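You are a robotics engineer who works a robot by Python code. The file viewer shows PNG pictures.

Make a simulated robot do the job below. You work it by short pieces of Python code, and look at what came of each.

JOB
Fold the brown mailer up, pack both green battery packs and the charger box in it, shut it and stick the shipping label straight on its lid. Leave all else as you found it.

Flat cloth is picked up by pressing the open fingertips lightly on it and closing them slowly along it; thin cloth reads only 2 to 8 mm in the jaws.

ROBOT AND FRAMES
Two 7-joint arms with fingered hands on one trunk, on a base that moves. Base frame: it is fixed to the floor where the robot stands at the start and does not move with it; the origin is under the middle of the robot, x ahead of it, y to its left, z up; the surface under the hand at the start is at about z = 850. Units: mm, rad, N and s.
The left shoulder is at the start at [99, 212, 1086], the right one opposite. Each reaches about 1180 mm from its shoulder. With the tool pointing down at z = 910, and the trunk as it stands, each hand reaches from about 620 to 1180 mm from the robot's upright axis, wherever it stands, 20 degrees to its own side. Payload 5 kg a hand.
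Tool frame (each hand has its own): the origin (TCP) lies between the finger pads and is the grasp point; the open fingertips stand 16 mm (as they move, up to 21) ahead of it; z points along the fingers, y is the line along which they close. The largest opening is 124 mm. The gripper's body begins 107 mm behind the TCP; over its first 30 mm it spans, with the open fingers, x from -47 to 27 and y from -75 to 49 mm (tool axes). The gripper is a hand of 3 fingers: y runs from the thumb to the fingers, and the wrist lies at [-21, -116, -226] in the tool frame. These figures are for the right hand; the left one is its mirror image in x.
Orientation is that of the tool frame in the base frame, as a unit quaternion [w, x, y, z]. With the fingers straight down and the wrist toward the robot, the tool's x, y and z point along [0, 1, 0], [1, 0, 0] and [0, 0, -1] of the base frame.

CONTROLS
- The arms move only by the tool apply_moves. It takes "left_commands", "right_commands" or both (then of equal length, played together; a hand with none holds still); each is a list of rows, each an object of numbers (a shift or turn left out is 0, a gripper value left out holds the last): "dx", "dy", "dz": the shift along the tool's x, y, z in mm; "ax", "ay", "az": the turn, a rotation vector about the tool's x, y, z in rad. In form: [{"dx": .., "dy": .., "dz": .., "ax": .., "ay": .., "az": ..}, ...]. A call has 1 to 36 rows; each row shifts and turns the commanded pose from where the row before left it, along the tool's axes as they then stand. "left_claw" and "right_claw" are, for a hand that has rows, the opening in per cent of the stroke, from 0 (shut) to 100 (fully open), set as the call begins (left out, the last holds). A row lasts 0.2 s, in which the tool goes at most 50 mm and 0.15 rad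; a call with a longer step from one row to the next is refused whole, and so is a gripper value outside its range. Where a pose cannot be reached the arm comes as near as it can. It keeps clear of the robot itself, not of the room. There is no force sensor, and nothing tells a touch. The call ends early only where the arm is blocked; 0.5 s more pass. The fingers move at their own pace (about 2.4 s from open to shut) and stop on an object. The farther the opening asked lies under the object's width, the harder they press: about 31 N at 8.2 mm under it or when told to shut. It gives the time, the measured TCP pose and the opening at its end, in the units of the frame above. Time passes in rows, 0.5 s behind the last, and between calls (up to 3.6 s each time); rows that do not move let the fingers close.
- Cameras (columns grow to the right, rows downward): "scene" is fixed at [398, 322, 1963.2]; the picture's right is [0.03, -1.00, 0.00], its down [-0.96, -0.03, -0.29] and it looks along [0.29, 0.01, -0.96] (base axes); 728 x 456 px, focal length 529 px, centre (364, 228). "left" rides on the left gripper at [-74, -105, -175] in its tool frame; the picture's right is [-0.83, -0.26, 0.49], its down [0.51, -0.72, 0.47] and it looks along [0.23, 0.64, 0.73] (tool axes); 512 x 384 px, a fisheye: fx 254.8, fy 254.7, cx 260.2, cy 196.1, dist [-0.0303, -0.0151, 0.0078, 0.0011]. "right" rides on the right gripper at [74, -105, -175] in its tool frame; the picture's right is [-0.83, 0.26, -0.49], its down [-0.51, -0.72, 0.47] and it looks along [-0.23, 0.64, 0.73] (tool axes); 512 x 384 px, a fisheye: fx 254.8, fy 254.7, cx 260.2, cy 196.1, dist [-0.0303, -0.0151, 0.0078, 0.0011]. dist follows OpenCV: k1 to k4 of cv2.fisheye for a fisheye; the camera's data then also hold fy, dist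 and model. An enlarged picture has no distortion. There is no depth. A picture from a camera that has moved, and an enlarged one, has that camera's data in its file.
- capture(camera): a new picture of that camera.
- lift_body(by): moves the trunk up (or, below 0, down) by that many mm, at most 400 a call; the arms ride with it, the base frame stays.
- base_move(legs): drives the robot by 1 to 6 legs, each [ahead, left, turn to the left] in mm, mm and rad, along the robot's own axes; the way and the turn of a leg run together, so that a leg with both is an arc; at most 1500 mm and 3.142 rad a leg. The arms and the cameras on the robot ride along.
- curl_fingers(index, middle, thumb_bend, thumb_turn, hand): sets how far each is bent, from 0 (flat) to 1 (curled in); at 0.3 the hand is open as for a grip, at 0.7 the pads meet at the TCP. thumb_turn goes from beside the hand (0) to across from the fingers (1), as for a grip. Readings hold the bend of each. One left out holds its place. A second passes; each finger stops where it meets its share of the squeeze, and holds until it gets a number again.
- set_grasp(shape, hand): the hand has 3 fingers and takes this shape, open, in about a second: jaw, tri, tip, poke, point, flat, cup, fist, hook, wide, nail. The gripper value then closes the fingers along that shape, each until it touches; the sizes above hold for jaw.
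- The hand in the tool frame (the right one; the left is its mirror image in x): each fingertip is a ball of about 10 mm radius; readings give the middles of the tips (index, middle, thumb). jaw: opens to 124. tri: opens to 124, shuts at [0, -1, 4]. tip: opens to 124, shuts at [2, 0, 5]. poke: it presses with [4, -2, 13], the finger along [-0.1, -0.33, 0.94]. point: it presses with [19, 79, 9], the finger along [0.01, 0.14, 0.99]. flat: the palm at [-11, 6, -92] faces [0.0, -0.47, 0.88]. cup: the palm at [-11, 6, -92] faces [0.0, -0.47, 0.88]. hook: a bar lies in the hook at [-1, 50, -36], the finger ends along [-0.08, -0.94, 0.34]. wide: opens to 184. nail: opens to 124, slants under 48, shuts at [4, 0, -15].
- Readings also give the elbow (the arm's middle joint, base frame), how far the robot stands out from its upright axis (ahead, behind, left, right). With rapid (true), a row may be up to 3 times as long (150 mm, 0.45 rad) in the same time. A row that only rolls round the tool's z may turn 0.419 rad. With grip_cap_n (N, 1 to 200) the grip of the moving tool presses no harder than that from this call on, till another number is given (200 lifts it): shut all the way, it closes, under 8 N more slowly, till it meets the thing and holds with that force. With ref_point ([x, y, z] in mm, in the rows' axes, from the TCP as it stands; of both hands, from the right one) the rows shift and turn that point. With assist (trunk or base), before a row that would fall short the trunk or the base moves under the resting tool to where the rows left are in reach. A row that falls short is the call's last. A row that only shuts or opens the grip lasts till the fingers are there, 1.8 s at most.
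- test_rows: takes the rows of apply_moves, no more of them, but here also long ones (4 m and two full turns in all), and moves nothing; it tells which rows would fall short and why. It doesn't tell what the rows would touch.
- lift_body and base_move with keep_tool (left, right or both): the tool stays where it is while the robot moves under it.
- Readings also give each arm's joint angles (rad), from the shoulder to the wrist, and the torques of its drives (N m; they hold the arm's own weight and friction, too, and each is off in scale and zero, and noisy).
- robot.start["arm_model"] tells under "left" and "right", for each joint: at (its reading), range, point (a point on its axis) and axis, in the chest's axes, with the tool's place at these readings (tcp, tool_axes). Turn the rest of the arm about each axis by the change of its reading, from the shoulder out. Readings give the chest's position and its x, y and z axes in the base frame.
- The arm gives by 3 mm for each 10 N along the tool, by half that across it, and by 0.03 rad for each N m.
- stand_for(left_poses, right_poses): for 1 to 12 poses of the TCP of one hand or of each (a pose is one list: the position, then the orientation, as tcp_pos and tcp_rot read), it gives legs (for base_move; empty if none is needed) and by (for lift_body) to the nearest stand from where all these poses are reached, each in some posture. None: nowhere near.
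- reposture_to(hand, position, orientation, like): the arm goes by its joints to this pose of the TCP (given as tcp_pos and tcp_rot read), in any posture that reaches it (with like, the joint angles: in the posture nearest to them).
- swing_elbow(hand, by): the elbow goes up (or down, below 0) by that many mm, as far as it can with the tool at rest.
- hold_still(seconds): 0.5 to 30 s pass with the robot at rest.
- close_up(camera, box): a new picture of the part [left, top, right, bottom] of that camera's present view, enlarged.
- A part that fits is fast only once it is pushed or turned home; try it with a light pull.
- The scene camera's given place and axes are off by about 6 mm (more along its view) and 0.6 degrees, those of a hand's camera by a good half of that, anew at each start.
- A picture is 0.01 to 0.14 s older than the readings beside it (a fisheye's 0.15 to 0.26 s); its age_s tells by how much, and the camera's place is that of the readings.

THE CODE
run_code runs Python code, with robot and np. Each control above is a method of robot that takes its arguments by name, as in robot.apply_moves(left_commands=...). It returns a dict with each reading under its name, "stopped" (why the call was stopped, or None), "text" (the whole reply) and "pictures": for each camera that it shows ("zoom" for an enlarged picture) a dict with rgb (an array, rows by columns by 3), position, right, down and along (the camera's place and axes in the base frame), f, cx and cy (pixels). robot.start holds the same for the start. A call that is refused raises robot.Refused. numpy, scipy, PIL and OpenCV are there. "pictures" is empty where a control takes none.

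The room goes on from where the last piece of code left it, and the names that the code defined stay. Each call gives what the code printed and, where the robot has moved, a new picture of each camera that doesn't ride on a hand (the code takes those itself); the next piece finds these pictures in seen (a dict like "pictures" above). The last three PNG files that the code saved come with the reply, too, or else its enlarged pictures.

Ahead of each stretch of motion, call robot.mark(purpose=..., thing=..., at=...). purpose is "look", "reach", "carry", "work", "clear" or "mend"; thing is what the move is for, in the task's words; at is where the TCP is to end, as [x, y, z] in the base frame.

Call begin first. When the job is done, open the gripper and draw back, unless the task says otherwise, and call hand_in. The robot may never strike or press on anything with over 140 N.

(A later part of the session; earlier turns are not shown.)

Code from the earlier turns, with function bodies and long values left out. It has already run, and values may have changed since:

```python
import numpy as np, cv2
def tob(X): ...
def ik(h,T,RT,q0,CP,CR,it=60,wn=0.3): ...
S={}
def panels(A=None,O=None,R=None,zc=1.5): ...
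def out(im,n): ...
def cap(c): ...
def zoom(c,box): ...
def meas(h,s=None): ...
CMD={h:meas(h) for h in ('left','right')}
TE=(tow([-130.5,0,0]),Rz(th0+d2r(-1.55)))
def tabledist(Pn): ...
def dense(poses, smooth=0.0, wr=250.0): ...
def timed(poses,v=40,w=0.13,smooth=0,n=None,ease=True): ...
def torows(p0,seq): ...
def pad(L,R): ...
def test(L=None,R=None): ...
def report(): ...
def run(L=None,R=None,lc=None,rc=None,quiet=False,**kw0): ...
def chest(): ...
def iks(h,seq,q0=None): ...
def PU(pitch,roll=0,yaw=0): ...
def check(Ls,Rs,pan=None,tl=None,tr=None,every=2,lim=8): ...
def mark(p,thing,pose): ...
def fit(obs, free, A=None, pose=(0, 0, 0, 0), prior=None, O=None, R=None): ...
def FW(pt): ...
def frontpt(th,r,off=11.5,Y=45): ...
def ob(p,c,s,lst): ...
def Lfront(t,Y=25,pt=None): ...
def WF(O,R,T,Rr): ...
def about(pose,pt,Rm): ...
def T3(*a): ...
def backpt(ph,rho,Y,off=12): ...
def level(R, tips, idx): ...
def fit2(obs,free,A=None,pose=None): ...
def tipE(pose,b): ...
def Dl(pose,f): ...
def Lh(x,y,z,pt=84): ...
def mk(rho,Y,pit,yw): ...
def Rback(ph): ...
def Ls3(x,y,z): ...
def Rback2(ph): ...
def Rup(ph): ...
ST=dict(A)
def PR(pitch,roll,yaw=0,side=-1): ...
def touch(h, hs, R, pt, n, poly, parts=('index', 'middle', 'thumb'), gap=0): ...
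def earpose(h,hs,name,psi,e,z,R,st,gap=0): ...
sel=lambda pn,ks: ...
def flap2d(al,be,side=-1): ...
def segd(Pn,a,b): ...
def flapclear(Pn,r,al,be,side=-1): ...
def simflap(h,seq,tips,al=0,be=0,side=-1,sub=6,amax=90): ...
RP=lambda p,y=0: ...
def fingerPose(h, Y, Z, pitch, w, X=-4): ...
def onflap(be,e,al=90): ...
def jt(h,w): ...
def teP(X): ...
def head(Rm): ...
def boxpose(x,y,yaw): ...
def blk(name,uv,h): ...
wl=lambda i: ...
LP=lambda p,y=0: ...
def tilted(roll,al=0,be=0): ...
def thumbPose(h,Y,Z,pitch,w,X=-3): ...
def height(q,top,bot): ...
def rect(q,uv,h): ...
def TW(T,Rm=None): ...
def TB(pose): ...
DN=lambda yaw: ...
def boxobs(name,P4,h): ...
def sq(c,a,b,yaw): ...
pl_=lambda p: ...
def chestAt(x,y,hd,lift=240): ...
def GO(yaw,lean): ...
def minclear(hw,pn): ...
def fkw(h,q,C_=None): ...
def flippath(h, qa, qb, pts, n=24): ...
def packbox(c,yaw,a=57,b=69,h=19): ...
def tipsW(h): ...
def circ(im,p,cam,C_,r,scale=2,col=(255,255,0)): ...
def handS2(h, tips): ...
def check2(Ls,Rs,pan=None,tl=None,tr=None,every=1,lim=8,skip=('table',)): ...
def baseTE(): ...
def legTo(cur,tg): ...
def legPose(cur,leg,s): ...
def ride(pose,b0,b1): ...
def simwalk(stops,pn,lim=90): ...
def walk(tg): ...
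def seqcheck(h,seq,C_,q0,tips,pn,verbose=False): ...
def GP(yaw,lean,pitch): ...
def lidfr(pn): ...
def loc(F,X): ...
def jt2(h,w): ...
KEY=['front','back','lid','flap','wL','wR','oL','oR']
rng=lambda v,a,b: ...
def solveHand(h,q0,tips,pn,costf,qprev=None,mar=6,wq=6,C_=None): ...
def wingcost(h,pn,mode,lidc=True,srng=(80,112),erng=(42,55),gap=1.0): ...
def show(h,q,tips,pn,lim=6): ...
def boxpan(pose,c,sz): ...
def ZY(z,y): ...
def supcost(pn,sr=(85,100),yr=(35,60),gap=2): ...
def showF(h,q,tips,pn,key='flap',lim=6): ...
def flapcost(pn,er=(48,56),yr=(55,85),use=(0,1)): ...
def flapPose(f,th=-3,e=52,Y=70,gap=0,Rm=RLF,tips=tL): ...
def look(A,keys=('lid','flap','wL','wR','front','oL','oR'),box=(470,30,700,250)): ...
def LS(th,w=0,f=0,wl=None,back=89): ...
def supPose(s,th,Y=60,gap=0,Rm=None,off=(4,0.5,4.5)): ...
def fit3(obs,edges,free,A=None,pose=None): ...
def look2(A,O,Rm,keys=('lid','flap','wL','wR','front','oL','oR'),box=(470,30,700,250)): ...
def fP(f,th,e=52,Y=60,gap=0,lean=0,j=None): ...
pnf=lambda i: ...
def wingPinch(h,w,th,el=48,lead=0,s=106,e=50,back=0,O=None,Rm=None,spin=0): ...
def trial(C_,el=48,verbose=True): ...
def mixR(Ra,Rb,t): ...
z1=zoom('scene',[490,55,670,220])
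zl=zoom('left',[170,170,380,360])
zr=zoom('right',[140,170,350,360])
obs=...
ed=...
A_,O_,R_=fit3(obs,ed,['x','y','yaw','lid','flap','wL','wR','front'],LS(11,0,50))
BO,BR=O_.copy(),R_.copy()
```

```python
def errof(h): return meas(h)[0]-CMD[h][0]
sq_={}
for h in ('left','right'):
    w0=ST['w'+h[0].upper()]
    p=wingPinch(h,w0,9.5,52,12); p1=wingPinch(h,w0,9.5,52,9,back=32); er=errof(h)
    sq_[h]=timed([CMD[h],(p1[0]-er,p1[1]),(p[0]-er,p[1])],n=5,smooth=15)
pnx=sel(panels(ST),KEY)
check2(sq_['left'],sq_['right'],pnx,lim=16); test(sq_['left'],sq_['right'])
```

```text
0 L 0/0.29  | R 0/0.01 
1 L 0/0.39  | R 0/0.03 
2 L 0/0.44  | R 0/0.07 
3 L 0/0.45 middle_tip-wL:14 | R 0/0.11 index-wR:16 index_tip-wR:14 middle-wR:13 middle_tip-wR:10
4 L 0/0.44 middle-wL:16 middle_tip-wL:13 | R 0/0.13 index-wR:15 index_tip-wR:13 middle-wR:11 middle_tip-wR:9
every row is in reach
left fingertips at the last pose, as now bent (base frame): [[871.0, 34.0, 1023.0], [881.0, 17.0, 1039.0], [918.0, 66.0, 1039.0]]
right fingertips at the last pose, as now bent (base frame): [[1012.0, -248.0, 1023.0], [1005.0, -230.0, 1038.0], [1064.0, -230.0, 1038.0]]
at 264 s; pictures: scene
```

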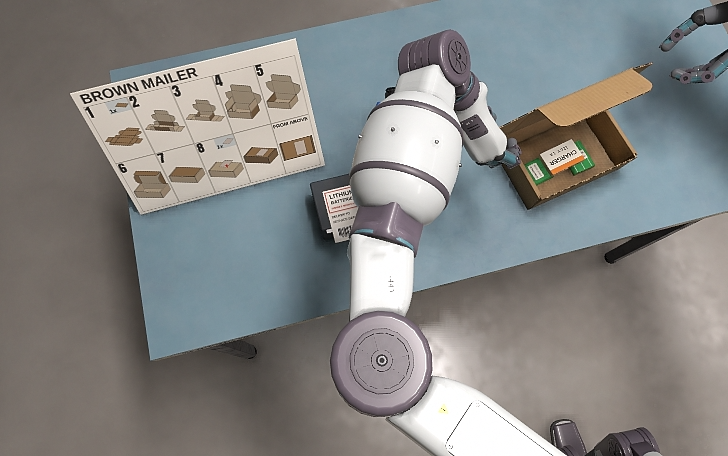

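```python
mark('reach','mailer lid wings',sq_['left'][-1]); run(sq_['left'],sq_['right'])
z,l,r=look2(ST,BO,BR)
```

```text
["left joints allow a turn about the tool's z of: [0.873, -2.793]", "right joints allow a turn about the tool's z of: [3.316, -3.142]"]
left tcp [ 57.1 159.7 186.4] err [-1.5  1.1  0.8] [-0.2 -0.3 -0.1] w 37.4 bend [0.58, 0.58, 0.58, 1.0]
   tips [[30.8, 156.1, 171.8], [32.5, 137.2, 188.3], [86.9, 165.0, 188.4]] 
   q [1.772, 0.75, -1.595, 1.278, 2.33, -1.339, -2.611] tq [46.54, 4.38, 23.34, 0.9, 1.82, -0.25, 0.53]
right tcp [  59.9 -161.6  184.2] err [-3.5 -1.8 -4.7] [-0.3  0.1 -0.2] w 36.1 bend [0.58, 0.58, 0.58, 1.0]
   tips [[33.7, -159.2, 170.7], [35.6, -140.1, 185.8], [89.3, -165.2, 185.2]] 
   q [1.707, 0.368, -1.34, 0.62, -1.077, 1.894, 0.094] tq [41.36, -0.78, 11.16, 3.68, 0.97, 0.11, 0.5]
left lid:[[99.0, 156.0, -32.0], [115.0, 137.0, -27.0], [107.0, 165.0, 27.0]] flap:[[-1.0, 156.0, -58.0], [4.0, 137.0, -42.0], [-45.0, 165.0, -19.0]] wL:[[99.0, 48.0, -30.0], [115.0, 29.0, -26.0], [107.0, 55.0, 29.0]]
right lid:[[98.0, -159.0, -29.0], [112.0, -140.0, -24.0], [103.0, -165.0, 28.0]] flap:[[-4.0, -159.0, -58.0], [0.0, -140.0, -43.0], [-49.0, -165.0, -21.0]] wR:[[98.0, 50.0, -28.0], [112.0, 31.0, -24.0], [103.0, 56.0, 29.0]]
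at 266 s; pictures: scene, z.png, lr.png
```

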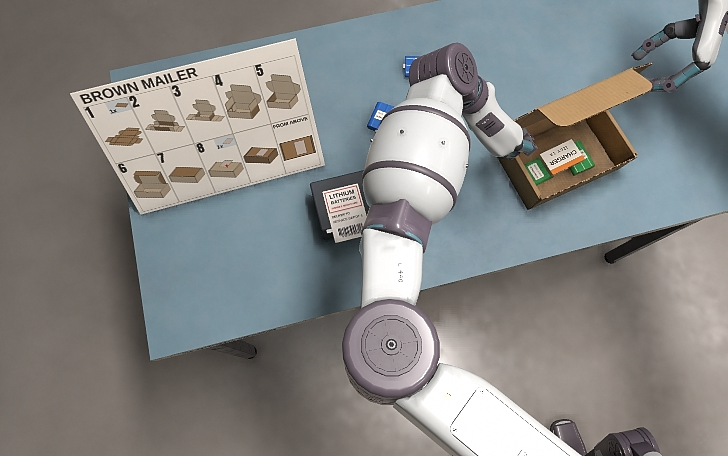

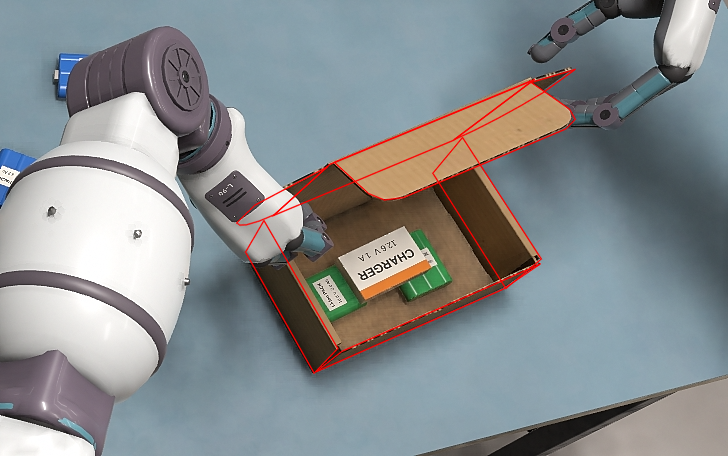

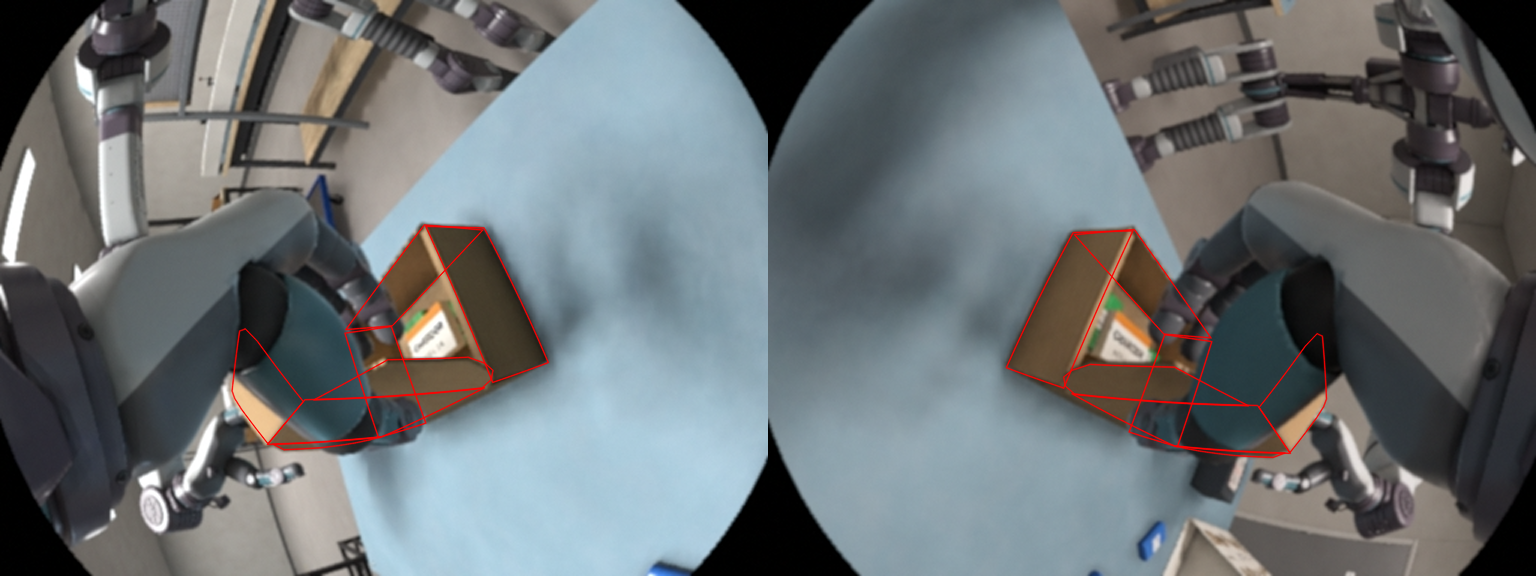

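```python
ER={'left':np.array(errof('left')),'right':BR@np.array([-3.5,-1.8,-3.5])}
def wp(h,w,th,ld): 
    p=wingPinch(h,w,th,52,ld); return p[0]-ER[h],p[1]
prog=[(4,9.5,13),(9,9.5,14),(15,9.5,14),(22,9.5,14),(29,9.5,13),(36,9.5,12),(43,9.5,11),(48,9.5,10),(50,9.5,10)]
Ls=[wp('left',*x) for x in prog]; Rs=[wp('right',*x) for x in prog]
test(Ls,Rs)
mark('work','mailer lid wings',wp('left',98,42,0))
run([CMD['left']],[CMD['right']],lc=0,rc=0,grip_cap_n=26)
print(S['left_gripper_width'],S['right_gripper_width'])
z,l,r=look2(ST,BO,BR)
```

```text
every row is in reach
left fingertips at the last pose, as now bent (base frame): [[864.0, -10.0, 1018.0], [881.0, -14.0, 1036.0], [873.0, 46.0, 1030.0]]
right fingertips at the last pose, as now bent (base frame): [[969.0, -225.0, 1019.0], [977.0, -211.0, 1037.0], [1018.0, -253.0, 1031.0]]
["left joints allow a turn about the tool's z of: [0.873, -2.793]", "right joints allow a turn about the tool's z of: [3.316, -3.142]"]
left tcp [ 57.1 160.4 185.8] err [-1.5  1.8  0.2] [-0.2 -0.3 -0.1] w 3.1 bend [0.71, 0.7, 0.68, 1.0]
   tips [[51.6, 162.1, 178.4], [51.2, 144.4, 191.4], [67.9, 161.4, 186.6]] 
   q [1.77, 0.749, -1.595, 1.278, 2.33, -1.339, -2.613] tq [47.86, 4.23, 23.79, 0.28, 1.78, -0.51, 0.55]
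right tcp [  61.6 -162.3  186. ] err [-1.8 -2.5 -2.9] [-0.2  0.1 -0. ] w 0.5 bend [0.71, 0.7, 0.68, 1.0]
   tips [[56.8, -166.1, 175.7], [55.7, -146.0, 190.6], [73.9, -163.9, 185.0]] 
   q [1.709, 0.361, -1.34, 0.609, -1.079, 1.899, 0.087] tq [42.08, 1.52, 11.24, 1.76, 0.59, -0.04, 0.59]
3.1 0.5
left lid:[[102.0, 162.0, -10.0], [115.0, 144.0, -8.0], [108.0, 161.0, 8.0]] flap:[[-17.0, 162.0, -43.0], [-11.0, 144.0, -32.0], [-29.0, 161.0, -29.0]] wL:[[102.0, 53.0, -8.0], [115.0, 36.0, -7.0], [108.0, 52.0, 10.0]]
right lid:[[99.0, -166.0, -5.0], [114.0, -146.0, -4.0], [105.0, -164.0, 13.0]] flap:[[-23.0, -166.0, -44.0], [-16.0, -146.0, -30.0], [-35.0, -164.0, -28.0]] wR:[[99.0, 57.0, -5.0], [114.0, 37.0, -4.0], [105.0, 55.0, 14.0]]
at 268 s; pictures: scene, z.png, lr.png
```

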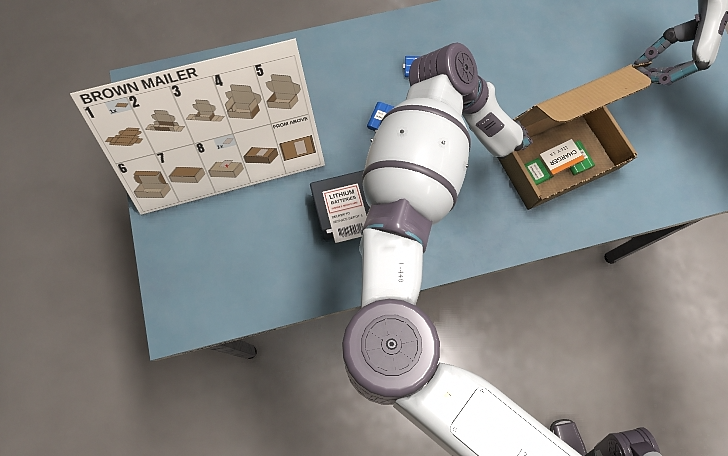

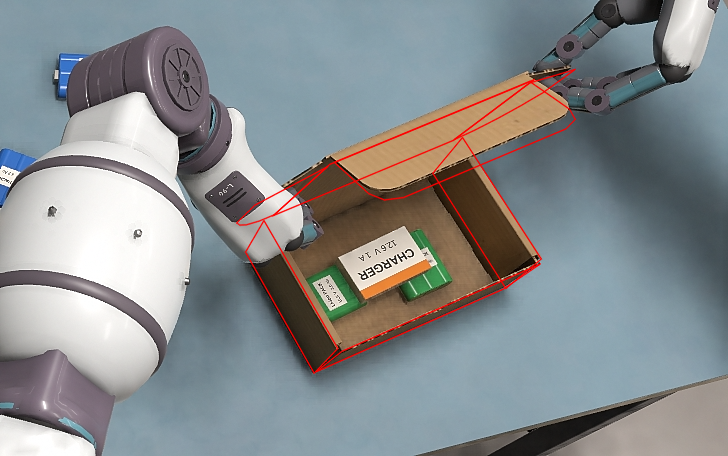

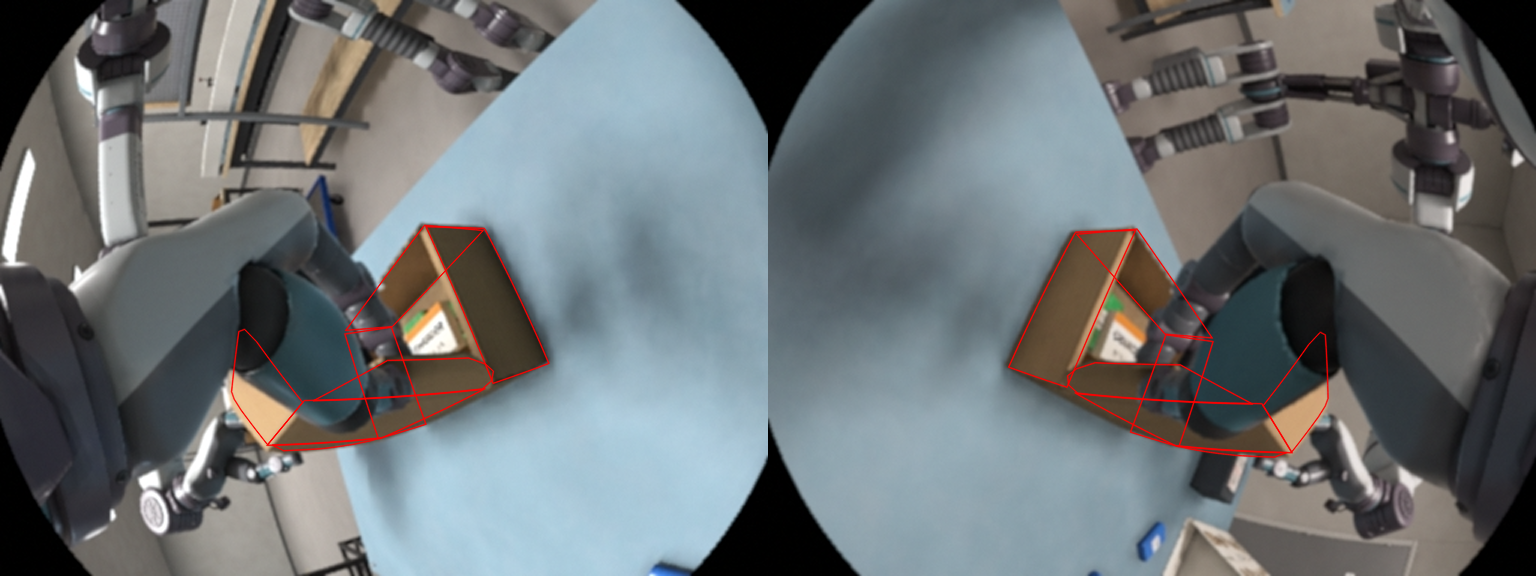

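```python
ER={'left':BR@np.array([-1.5,1.3,0.7]),'right':BR@np.array([-3.0,-1.8,-3.2])}
def wp(h,w,th,ld,e=51.5,s=106): 
    p=wingPinch(h,w,th,52,ld,e=e,s=s); return p[0]-ER[h],p[1]
prog=[(5,9,12),(10,9,13),(16,9,13),(23,9,13),(30,9.5,12),(37,9.5,11),(44,9.5,10),(49,9.5,9),(51,9.5,9)]
Ls=[wp('left',*x) for x in prog]; Rs=[wp('right',*x) for x in prog]
print(tob(Ls[0][0]).round(1),tob(CMD['left'][0]).round(1),tob(Rs[0][0]).round(1),tob(CMD['right'][0]).round(1))
run(Ls,Rs)
z,l,r=look2(LS(9.5,51,56),BO,BR)
```

```text
[ 57.6 161.4 185.3] [ 58.6 158.6 185.6] [  59.1 -160.9  189.2] [  63.4 -159.8  188.9]
["left joints allow a turn about the tool's z of: [3.316, -2.094]", "right joints allow a turn about the tool's z of: [4.712, -3.142]"]
left tcp [ 19.6 142.7 181.5] err [-0.7  1.3  2.5] [-0.  -0.2 -0.2] w 3.2 bend [0.71, 0.7, 0.68, 1.0]
   tips [[14.8, 139.0, 174.2], [26.4, 127.9, 189.2], [26.7, 150.9, 182.3]] 
   q [1.871, 0.965, -1.829, 1.817, 1.958, -0.445, -1.679] tq [36.97, 2.15, 23.71, 0.62, 1.04, 0.39, 0.66]
right tcp [  18.5 -142.2  180.7] err [-3.3 -1.4 -2.2] [-0.4  0.1  0.1] w 0.0 bend [0.71, 0.7, 0.68, 1.0]
   tips [[14.1, -140.9, 171.0], [26.3, -126.6, 188.0], [26.6, -152.1, 179.9]] 
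   q [1.517, 0.805, -1.271, 1.449, -1.033, 1.037, 0.934] tq [34.52, 8.94, 21.3, 3.75, 1.0, -2.17, 0.61]
left lid:[[104.0, 139.0, -47.0], [117.0, 128.0, -33.0], [110.0, 151.0, -34.0]] flap:[[15.0, 139.0, -62.0], [10.0, 128.0, -44.0], [7.0, 151.0, -50.0]] wL:[[104.0, 55.0, -6.0], [117.0, 38.0, -6.0], [110.0, 53.0, 11.0]]
right lid:[[101.0, -141.0, -48.0], [116.0, -127.0, -33.0], [108.0, -152.0, -34.0]] flap:[[14.0, -141.0, -66.0], [10.0, -127.0, -45.0], [6.0, -152.0, -52.0]] wR:[[101.0, 57.0, -6.0], [116.0, 37.0, -7.0], [108.0, 54.0, 12.0]]
at 271 s; pictures: scene, z.png, lr.png
```

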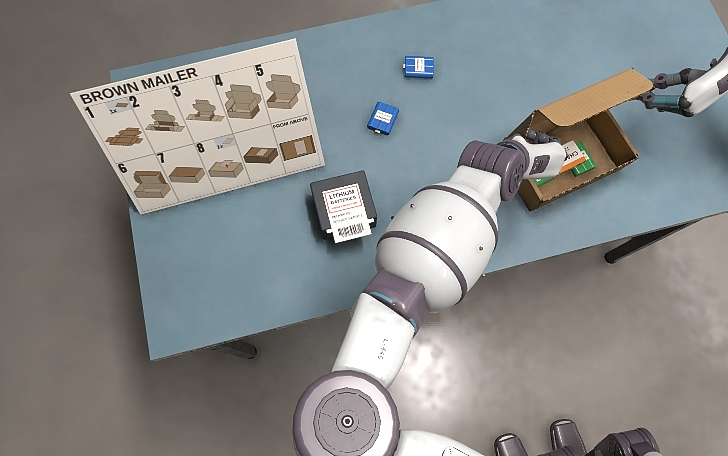

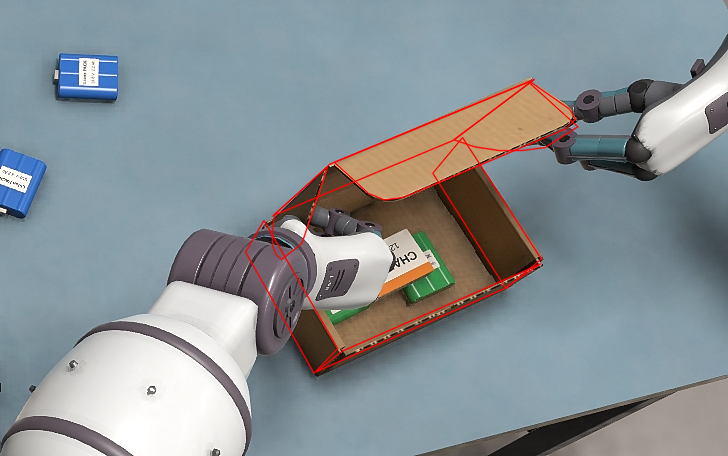

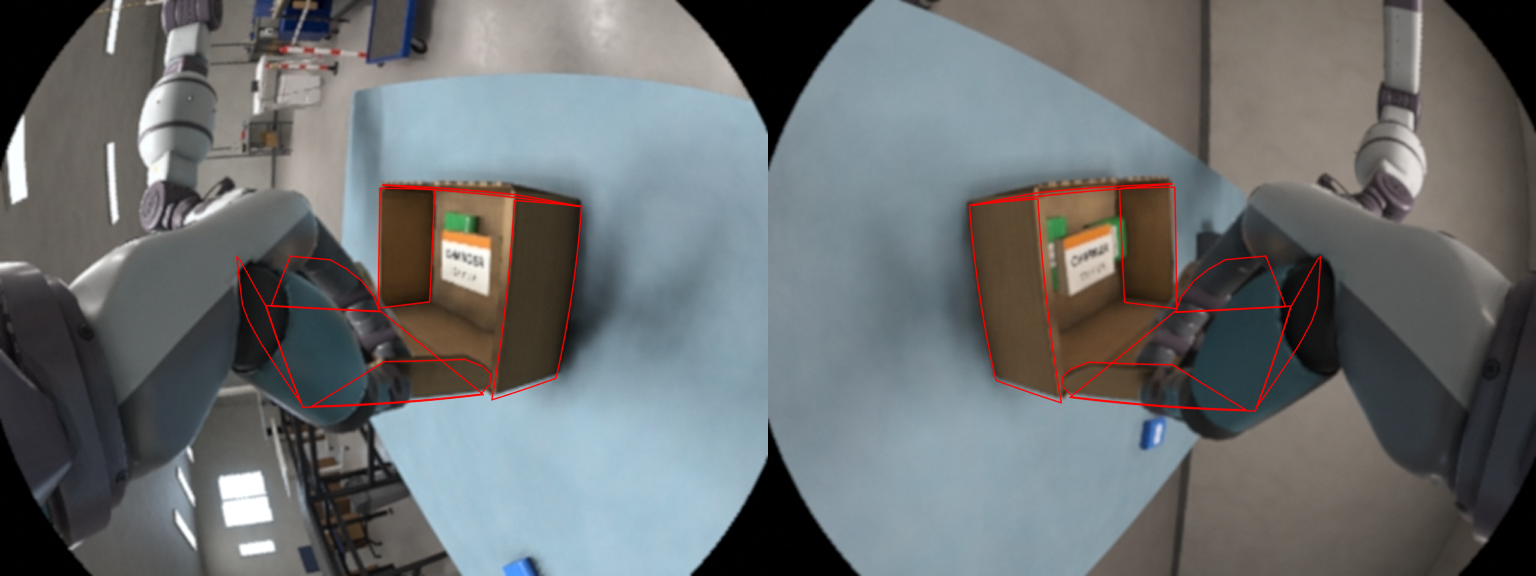

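```python
prog=[(55,9.5,8),(62,10,6.5),(69,10,5),(76,10.5,3.5),(83,11,2),(90,12,0),(95,13.5,-1),(98,15,-2),(99,16,-2)]
Ls=[wp('left',*x) for x in prog]; Rs=[wp('right',*x) for x in prog]
prog2=[(99,t,-2) for t in (19,24,29,34,39,43,45)]
Ls2=[wp('left',*x) for x in prog2]; Rs2=[wp('right',*x) for x in prog2]
pa=prog+prog2
check2(Ls+Ls2,Rs+Rs2,lambda i:sel(panels(LS(pa[i][1],pa[i][0],56)),['front','lid','flap','oL','oR']),lim=20,skip=())
test(Ls+Ls2,Rs+Rs2)
```

```text
0 L 0/0.68  | R 0/1.03 middle-flap:19
1 L 0/0.63 middle-flap:20 | R 0/0.96 middle-flap:16
2 L 0/0.59 middle-flap:18 | R 0/0.89 middle-flap:14
3 L 0/0.55 middle-flap:16 | R 0/0.83 middle-flap:12
4 L 0/0.52 middle-flap:15 | R 0/0.77 middle-flap:10
5 L 0/0.49 middle-flap:13 | R 0/0.72 middle-flap:9
6 L 0/0.47 middle-flap:10 | R 0/0.68 middle-flap:6
7 L 0/0.46 middle-flap:8 | R 0/0.65 middle-flap:4
8 L 0/0.45 middle-flap:8 | R 0/0.64 middle-flap:4
9 L 0/0.43 middle-flap:8 | R 0/0.62 middle-flap:4
10 L 0/0.41 middle-flap:8 | R 0/0.59 middle-flap:4
11 L 0/0.41 middle-flap:8 | R 0/0.58 middle-flap:4
12 L 0/0.41 middle-flap:8 | R 0/0.58 middle-flap:4 palm-flap:20
13 L 0/0.43 middle-flap:8 | R 0/0.59 middle-flap:4 palm-flap:20
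14 L 0/0.45 middle-flap:8 | R 0/0.60 middle-flap:4 palm-flap:20
15 L 0/0.46 middle-flap:8 | R 0/0.62 middle-flap:4 palm-flap:20
every row is in reach
left fingertips at the last pose, as now bent (base frame): [[841.0, -51.0, 963.0], [845.0, -50.0, 985.0], [832.0, -36.0, 969.0]]
right fingertips at the last pose, as now bent (base frame): [[923.0, -221.0, 960.0], [926.0, -217.0, 985.0], [929.0, -236.0, 968.0]]
at 271 s; pictures: scene
```

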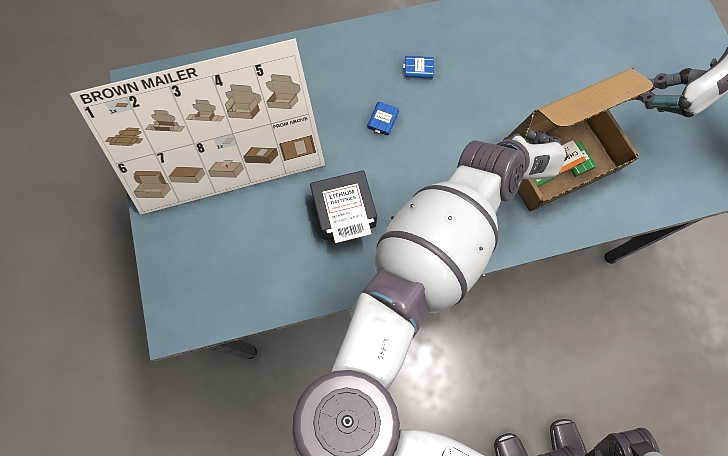

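```python
run(Ls,Rs)
z,l,r=look2(LS(16,97,56),BO,BR)
```

```text
["left joints allow a turn about the tool's z of: [4.014, -4.189]", "right joints allow a turn about the tool's z of: [1.571, -4.014]"]
left tcp [ -1.5 100.9 171.7] err [-0.1  1.5  3.2] [-0.5 -0.2  0.3] w 2.8 bend [0.71, 0.71, 0.68, 1.0]
   tips [[-2.2, 93.4, 164.1], [11.0, 95.8, 182.2], [-1.1, 110.3, 169.2]] 
   q [1.485, 0.88, -1.485, 2.073, 0.267, -0.81, 0.066] tq [34.07, 5.58, 22.18, 5.78, -0.3, 0.93, 0.62]
right tcp [  -2.1 -100.9  169.5] err [-2.1 -2.  -2.9] [-0.1  0.2 -0.1] w 0.0 bend [0.71, 0.71, 0.68, 1.0]
   tips [[-3.4, -95.0, 160.1], [10.9, -96.5, 180.3], [-1.3, -112.3, 166.8]] 
   q [1.485, 0.92, -1.426, 1.881, -2.122, 0.405, 2.33] tq [31.04, 4.83, 22.69, 5.84, -0.08, -4.04, 0.45]
left lid:[[104.0, 93.0, -54.0], [118.0, 96.0, -36.0], [109.0, 110.0, -52.0]] flap:[[20.0, 93.0, -67.0], [13.0, 96.0, -45.0], [21.0, 110.0, -61.0]] wL:[[104.0, 55.0, -9.0], [118.0, 38.0, -9.0], [109.0, 51.0, 8.0]]
right lid:[[100.0, -95.0, -56.0], [116.0, -97.0, -37.0], [106.0, -112.0, -52.0]] flap:[[20.0, -95.0, -71.0], [13.0, -97.0, -47.0], [20.0, -112.0, -64.0]] wR:[[100.0, 58.0, -7.0], [116.0, 38.0, -8.0], [106.0, 52.0, 10.0]]
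at 274 s; pictures: scene, z.png, lr.png
```

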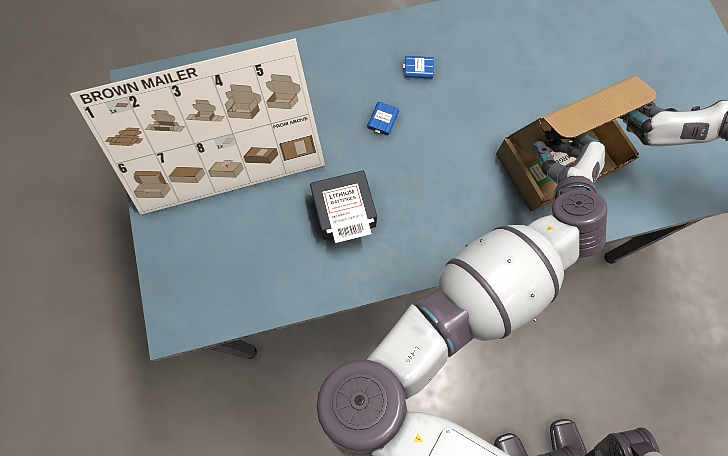

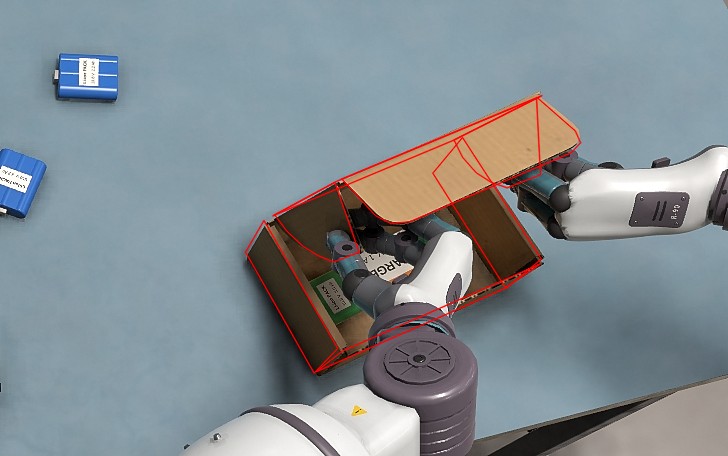

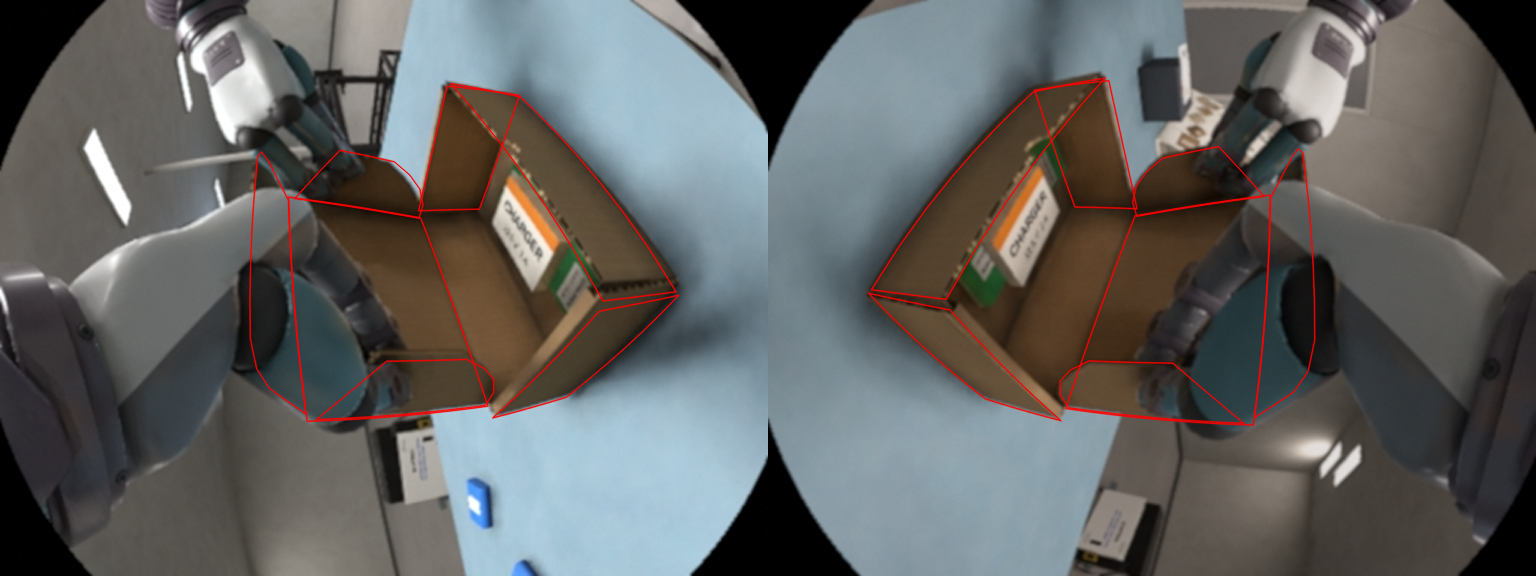

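```python
zl=zoom('left',[270,200,370,300]); zr=zoom('right',[150,200,250,300]); out(np.hstack([zl['rgb'],zr['rgb']]),'a.png')
zs=zoom('scene',[495,100,575,170]); out(zs['rgb'],'b.png')
zl=zoom('left',[220,80,320,180]); zr=zoom('right',[210,80,310,180]); out(np.hstack([zl['rgb'],zr['rgb']]),'c.png')
```

```text
at 274 s; pictures: a.png, b.png, c.png
```

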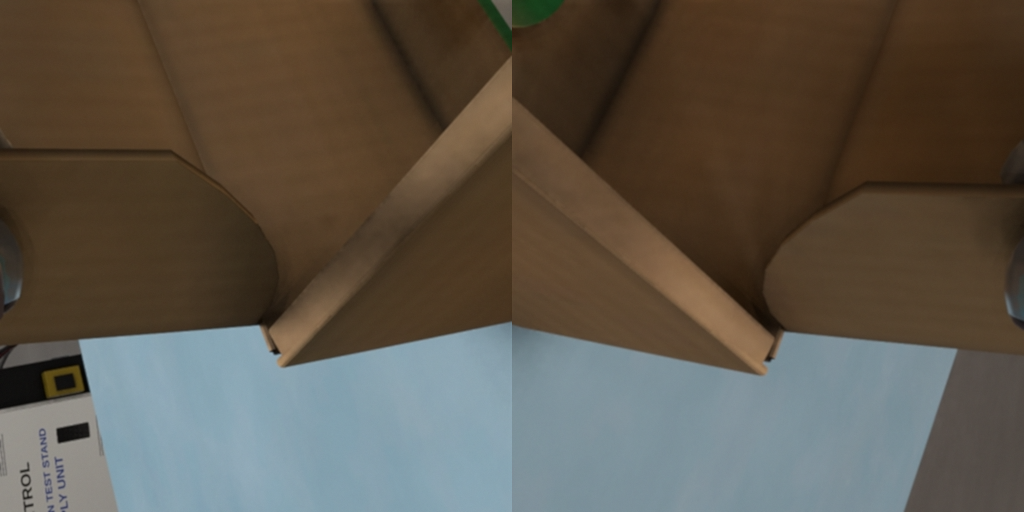

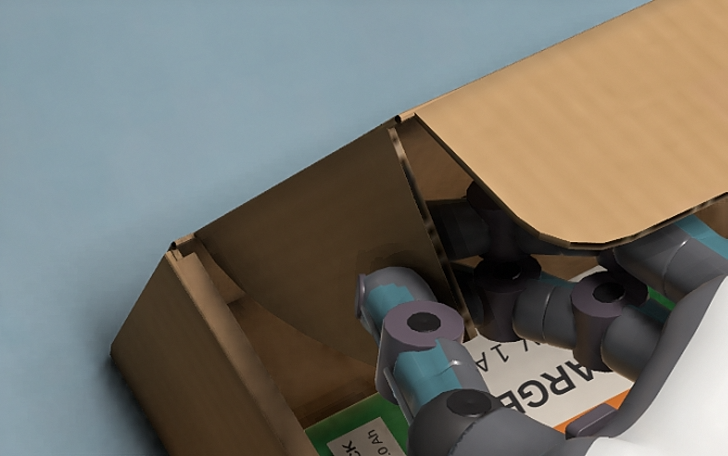

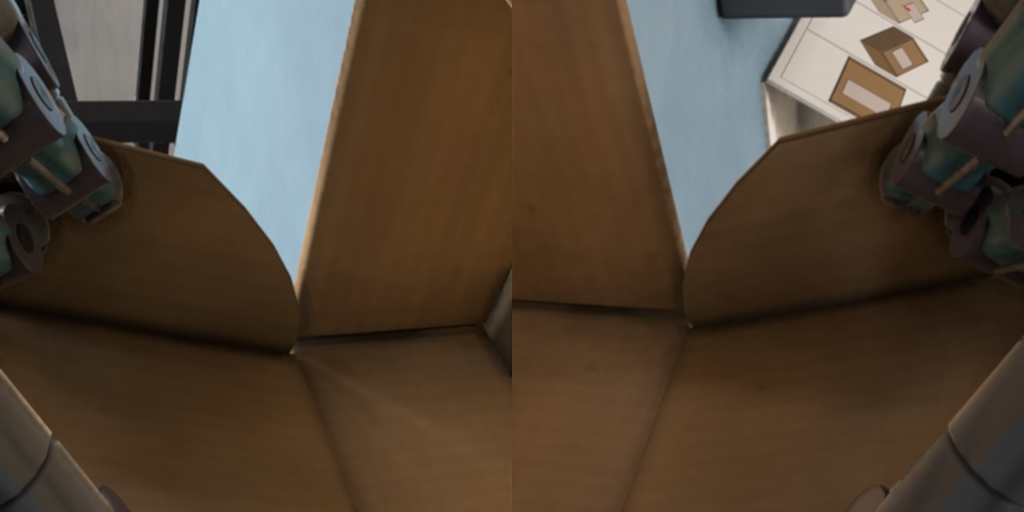

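```python
ER={'left':BR@np.array([-0.5,1.5,2.8]),'right':BR@np.array([-2.3,-1.9,-2.9])}
prog2=[(99,18,-2),(99,23,-2),(99,28,-2),(98,33,-2),(97,38,-2),(96,43,-2),(95,46,-2),(95,47,-2)]
Ls2=[wp('left',*x) for x in prog2]; Rs2=[wp('right',*x) for x in prog2]
check2(Ls2,Rs2,lambda i:sel(panels(LS(prog2[i][1],prog2[i][0],56)),['front','lid','oL','oR','iL','iR']),lim=25,skip=())
run(Ls2,Rs2)
z,l,r=look2(LS(47,94,56),BO,BR)
```

```text
0 L 0/0.44  | R 0/0.62 middle_tip-lid:23
1 L 0/0.42  | R 0/0.59 middle_tip-lid:23
2 L 0/0.41  | R 0/0.58 middle_tip-lid:23
3 L 0/0.41  | R 0/0.58 middle_tip-lid:23
4 L 0/0.42  | R 0/0.59 middle_tip-lid:23
5 L 0/0.44  | R 0/0.61 middle_tip-lid:23
6 L 0/0.46 index-front:19 thumb-front:25 thumb-oL:20 thumb_tip-oL:23 index-iL:23 index_tip-iL:22 thumb-iL:21 thumb_tip-iL:22 | R 0/0.63 index-front:24 middle_tip-lid:23 index_tip-iR:24
7 L 0/0.47 index-front:16 thumb-front:22 index_tip-oL:24 thumb-oL:17 thumb_tip-oL:21 index-iL:21 index_tip-iL:20 thumb-iL:19 thumb_tip-iL:20 | R 0/0.64 index-front:21 middle_tip-lid:23 thumb-oR:23 index-iR:23 index_tip-iR:23 thumb-iR:25
["left joints allow a turn about the tool's z of: [3.142, -3.84]", "right joints allow a turn about the tool's z of: [5.236, -3.316]"]
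left tcp [-41.2 103.4 115. ] err [-3.6  0.5  3.7] [-0.2 -0.4 -0. ] w 2.9 bend [0.71, 0.71, 0.68, 1.0]
   tips [[-38.2, 96.2, 107.7], [-36.6, 96.9, 130.4], [-39.7, 112.5, 115.3]] 
   q [1.103, 0.864, -1.445, 2.056, -0.777, -0.799, 0.29] tq [27.06, 11.93, 17.96, 6.76, 0.21, -0.36, 0.84]
right tcp [ -40.9 -104.   115.1] err [-5.  -1.6 -1.9] [-0.3  0.5 -0.3] w 0.8 bend [0.71, 0.71, 0.68, 1.0]
   tips [[-38.0, -98.0, 109.2], [-35.4, -98.6, 130.8], [-38.0, -115.0, 114.0]] 
   q [0.785, 0.862, -0.897, 1.887, -2.744, 0.016, 2.157] tq [24.39, 18.11, 18.98, 16.01, 0.0, -3.83, 0.44]
left lid:[[105.0, 96.0, -58.0], [119.0, 97.0, -41.0], [111.0, 112.0, -54.0]] flap:[[24.0, 96.0, -68.0], [18.0, 97.0, -47.0], [24.0, 112.0, -61.0]] wL:[[105.0, 59.0, -9.0], [119.0, 42.0, -9.0], [111.0, 54.0, 7.0]]
right lid:[[106.0, -98.0, -57.0], [119.0, -99.0, -40.0], [109.0, -115.0, -54.0]] flap:[[24.0, -98.0, -67.0], [17.0, -99.0, -47.0], [23.0, -115.0, -62.0]] wR:[[106.0, 58.0, -7.0], [119.0, 40.0, -8.0], [109.0, 53.0, 10.0]]
at 276 s; pictures: scene, z.png, lr.png
```

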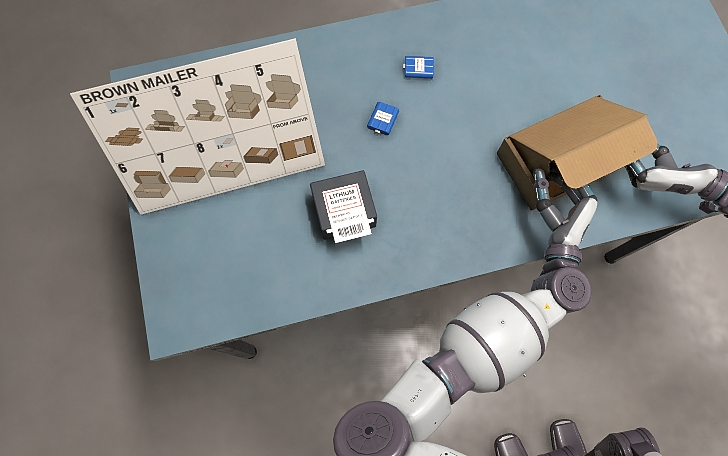

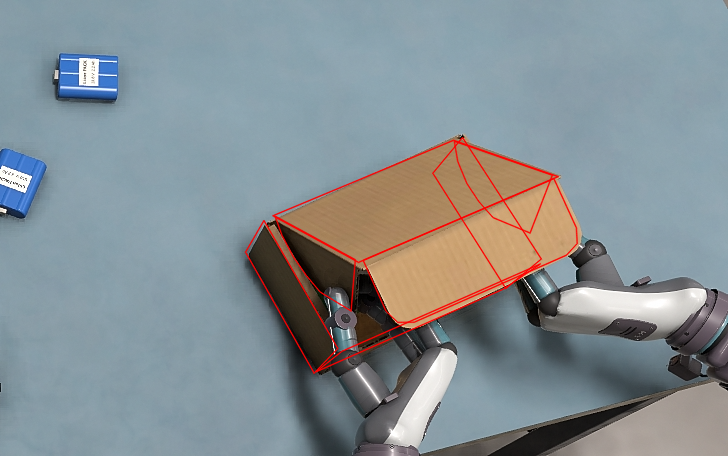

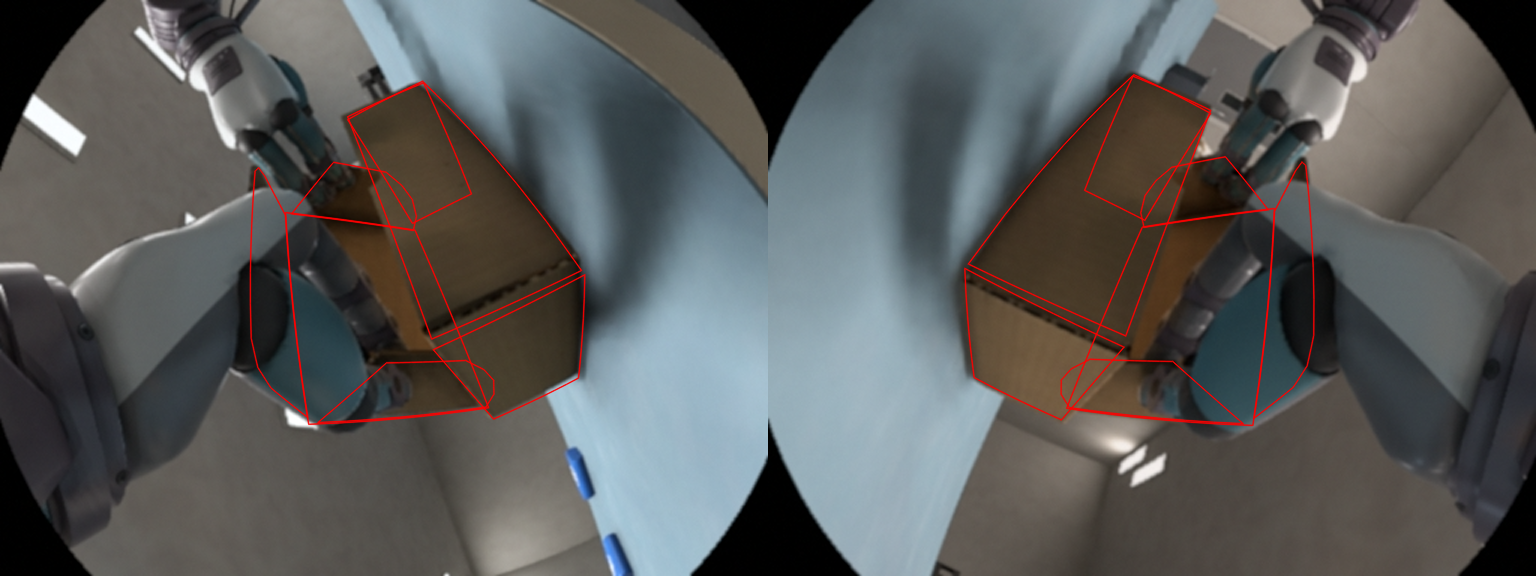

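```python
z1=zoom('scene',[490,85,670,220]); out(z1['rgb'],'a.png')
l=cap('left'); r=cap('right'); 
out(cv2.resize(l['rgb'],None,fx=2,fy=2,interpolation=cv2.INTER_CUBIC),'b.png'); out(cv2.resize(r['rgb'],None,fx=2,fy=2,interpolation=cv2.INTER_CUBIC),'c.png')
```

```text
at 276 s; pictures: a.png, b.png, c.png
```

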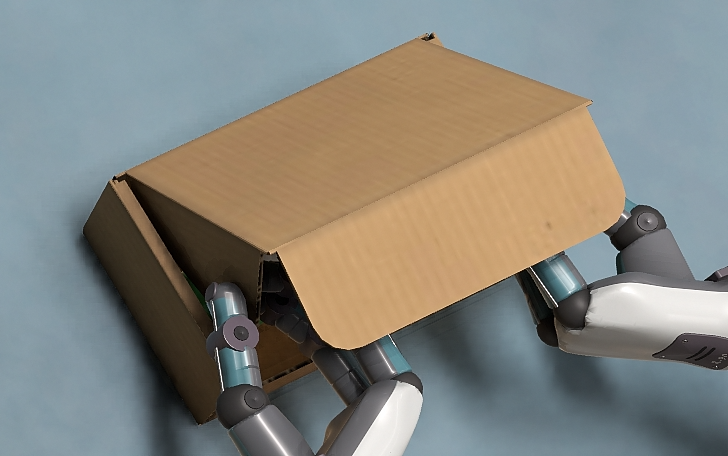

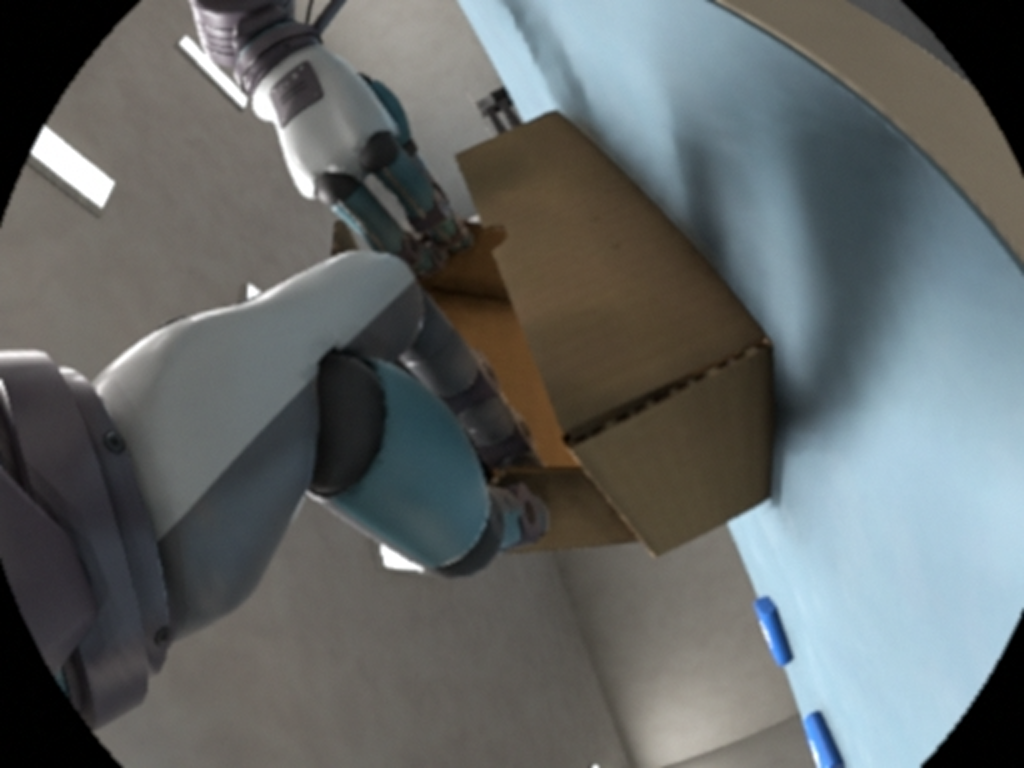

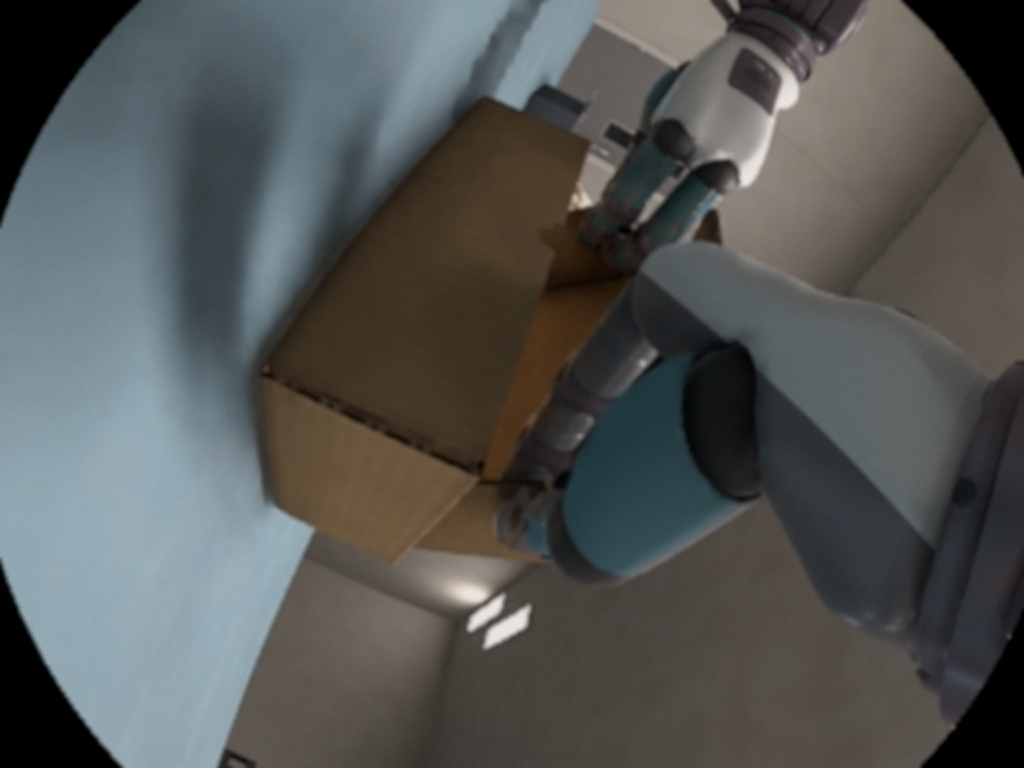

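```python
obs=ob(z1,'scene',1,[('bottom',3,198,424),('bottom',2,82,231),('oL',2,110,181),('lid',1,127,174),('lid',0,421,39),('lid',3,591,102),('lid',2,267,254)])+ob(l,'left',2,[('bottom',3,771,345),('bottom',2,771,497),('oL',2,656,556),('front',2,566,435),('front',3,457,156),('bottom',0,556,111)])+ob(r,'right',2,[('bottom',0,263,373),('bottom',1,277,506),('oR',2,394,562),('front',3,484,463),('front',2,589,141),('bottom',3,487,98)])
ed=ob(z1,'scene',1,[('flap',4,400,330),('flap',4,500,282),('flap',4,590,239)])
A_,O_,R_=fit3(obs,ed,['x','y','yaw','lid','flap','front','back'],LS(47,94,56))
BO,BR=O_.copy(),R_.copy(); ST.update(A_); print(teP(BO).round(1),head(BR)-head(TE[1]))
for k in ('lid','flap','front'): print(k,np.round([tob(x) for x in panels(ST)[k]],0).tolist())
```

```text
{'x': -1.8, 'y': -2.5, 'yaw': 1.5, 'lid': 47.8, 'flap': 55.2, 'front': 85.9, 'back': 90.1} res [0.4 0.4 1.5 0.9 3.2 0.7 3.  1.4 1.9 0.3 0.6 4.1 4.8 2.9 2.3 2.6 4.1 2.5 1.8] [ 0.2 -0.  -0.2]
[208.4 -20.6   0. ] 11.180366378907852
lid [[77.0, -110.0, 79.0], [77.0, 110.0, 79.0], [-33.0, 110.0, 178.0], [-33.0, -110.0, 178.0]]
flap [[-33.0, -105.0, 178.0], [-33.0, 105.0, 178.0], [-83.0, 105.0, 167.0], [-97.0, 99.0, 163.0], [-102.0, 84.0, 162.0], [-102.0, -84.0, 162.0], [-97.0, -99.0, 163.0], [-83.0, -105.0, 167.0]]
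front [[-77.0, -118.0, 1.0], [-77.0, 118.0, 1.0], [-82.0, 118.0, 77.0], [-82.0, -118.0, 77.0]]
at 276 s; pictures: none, as the robot has not moved
```

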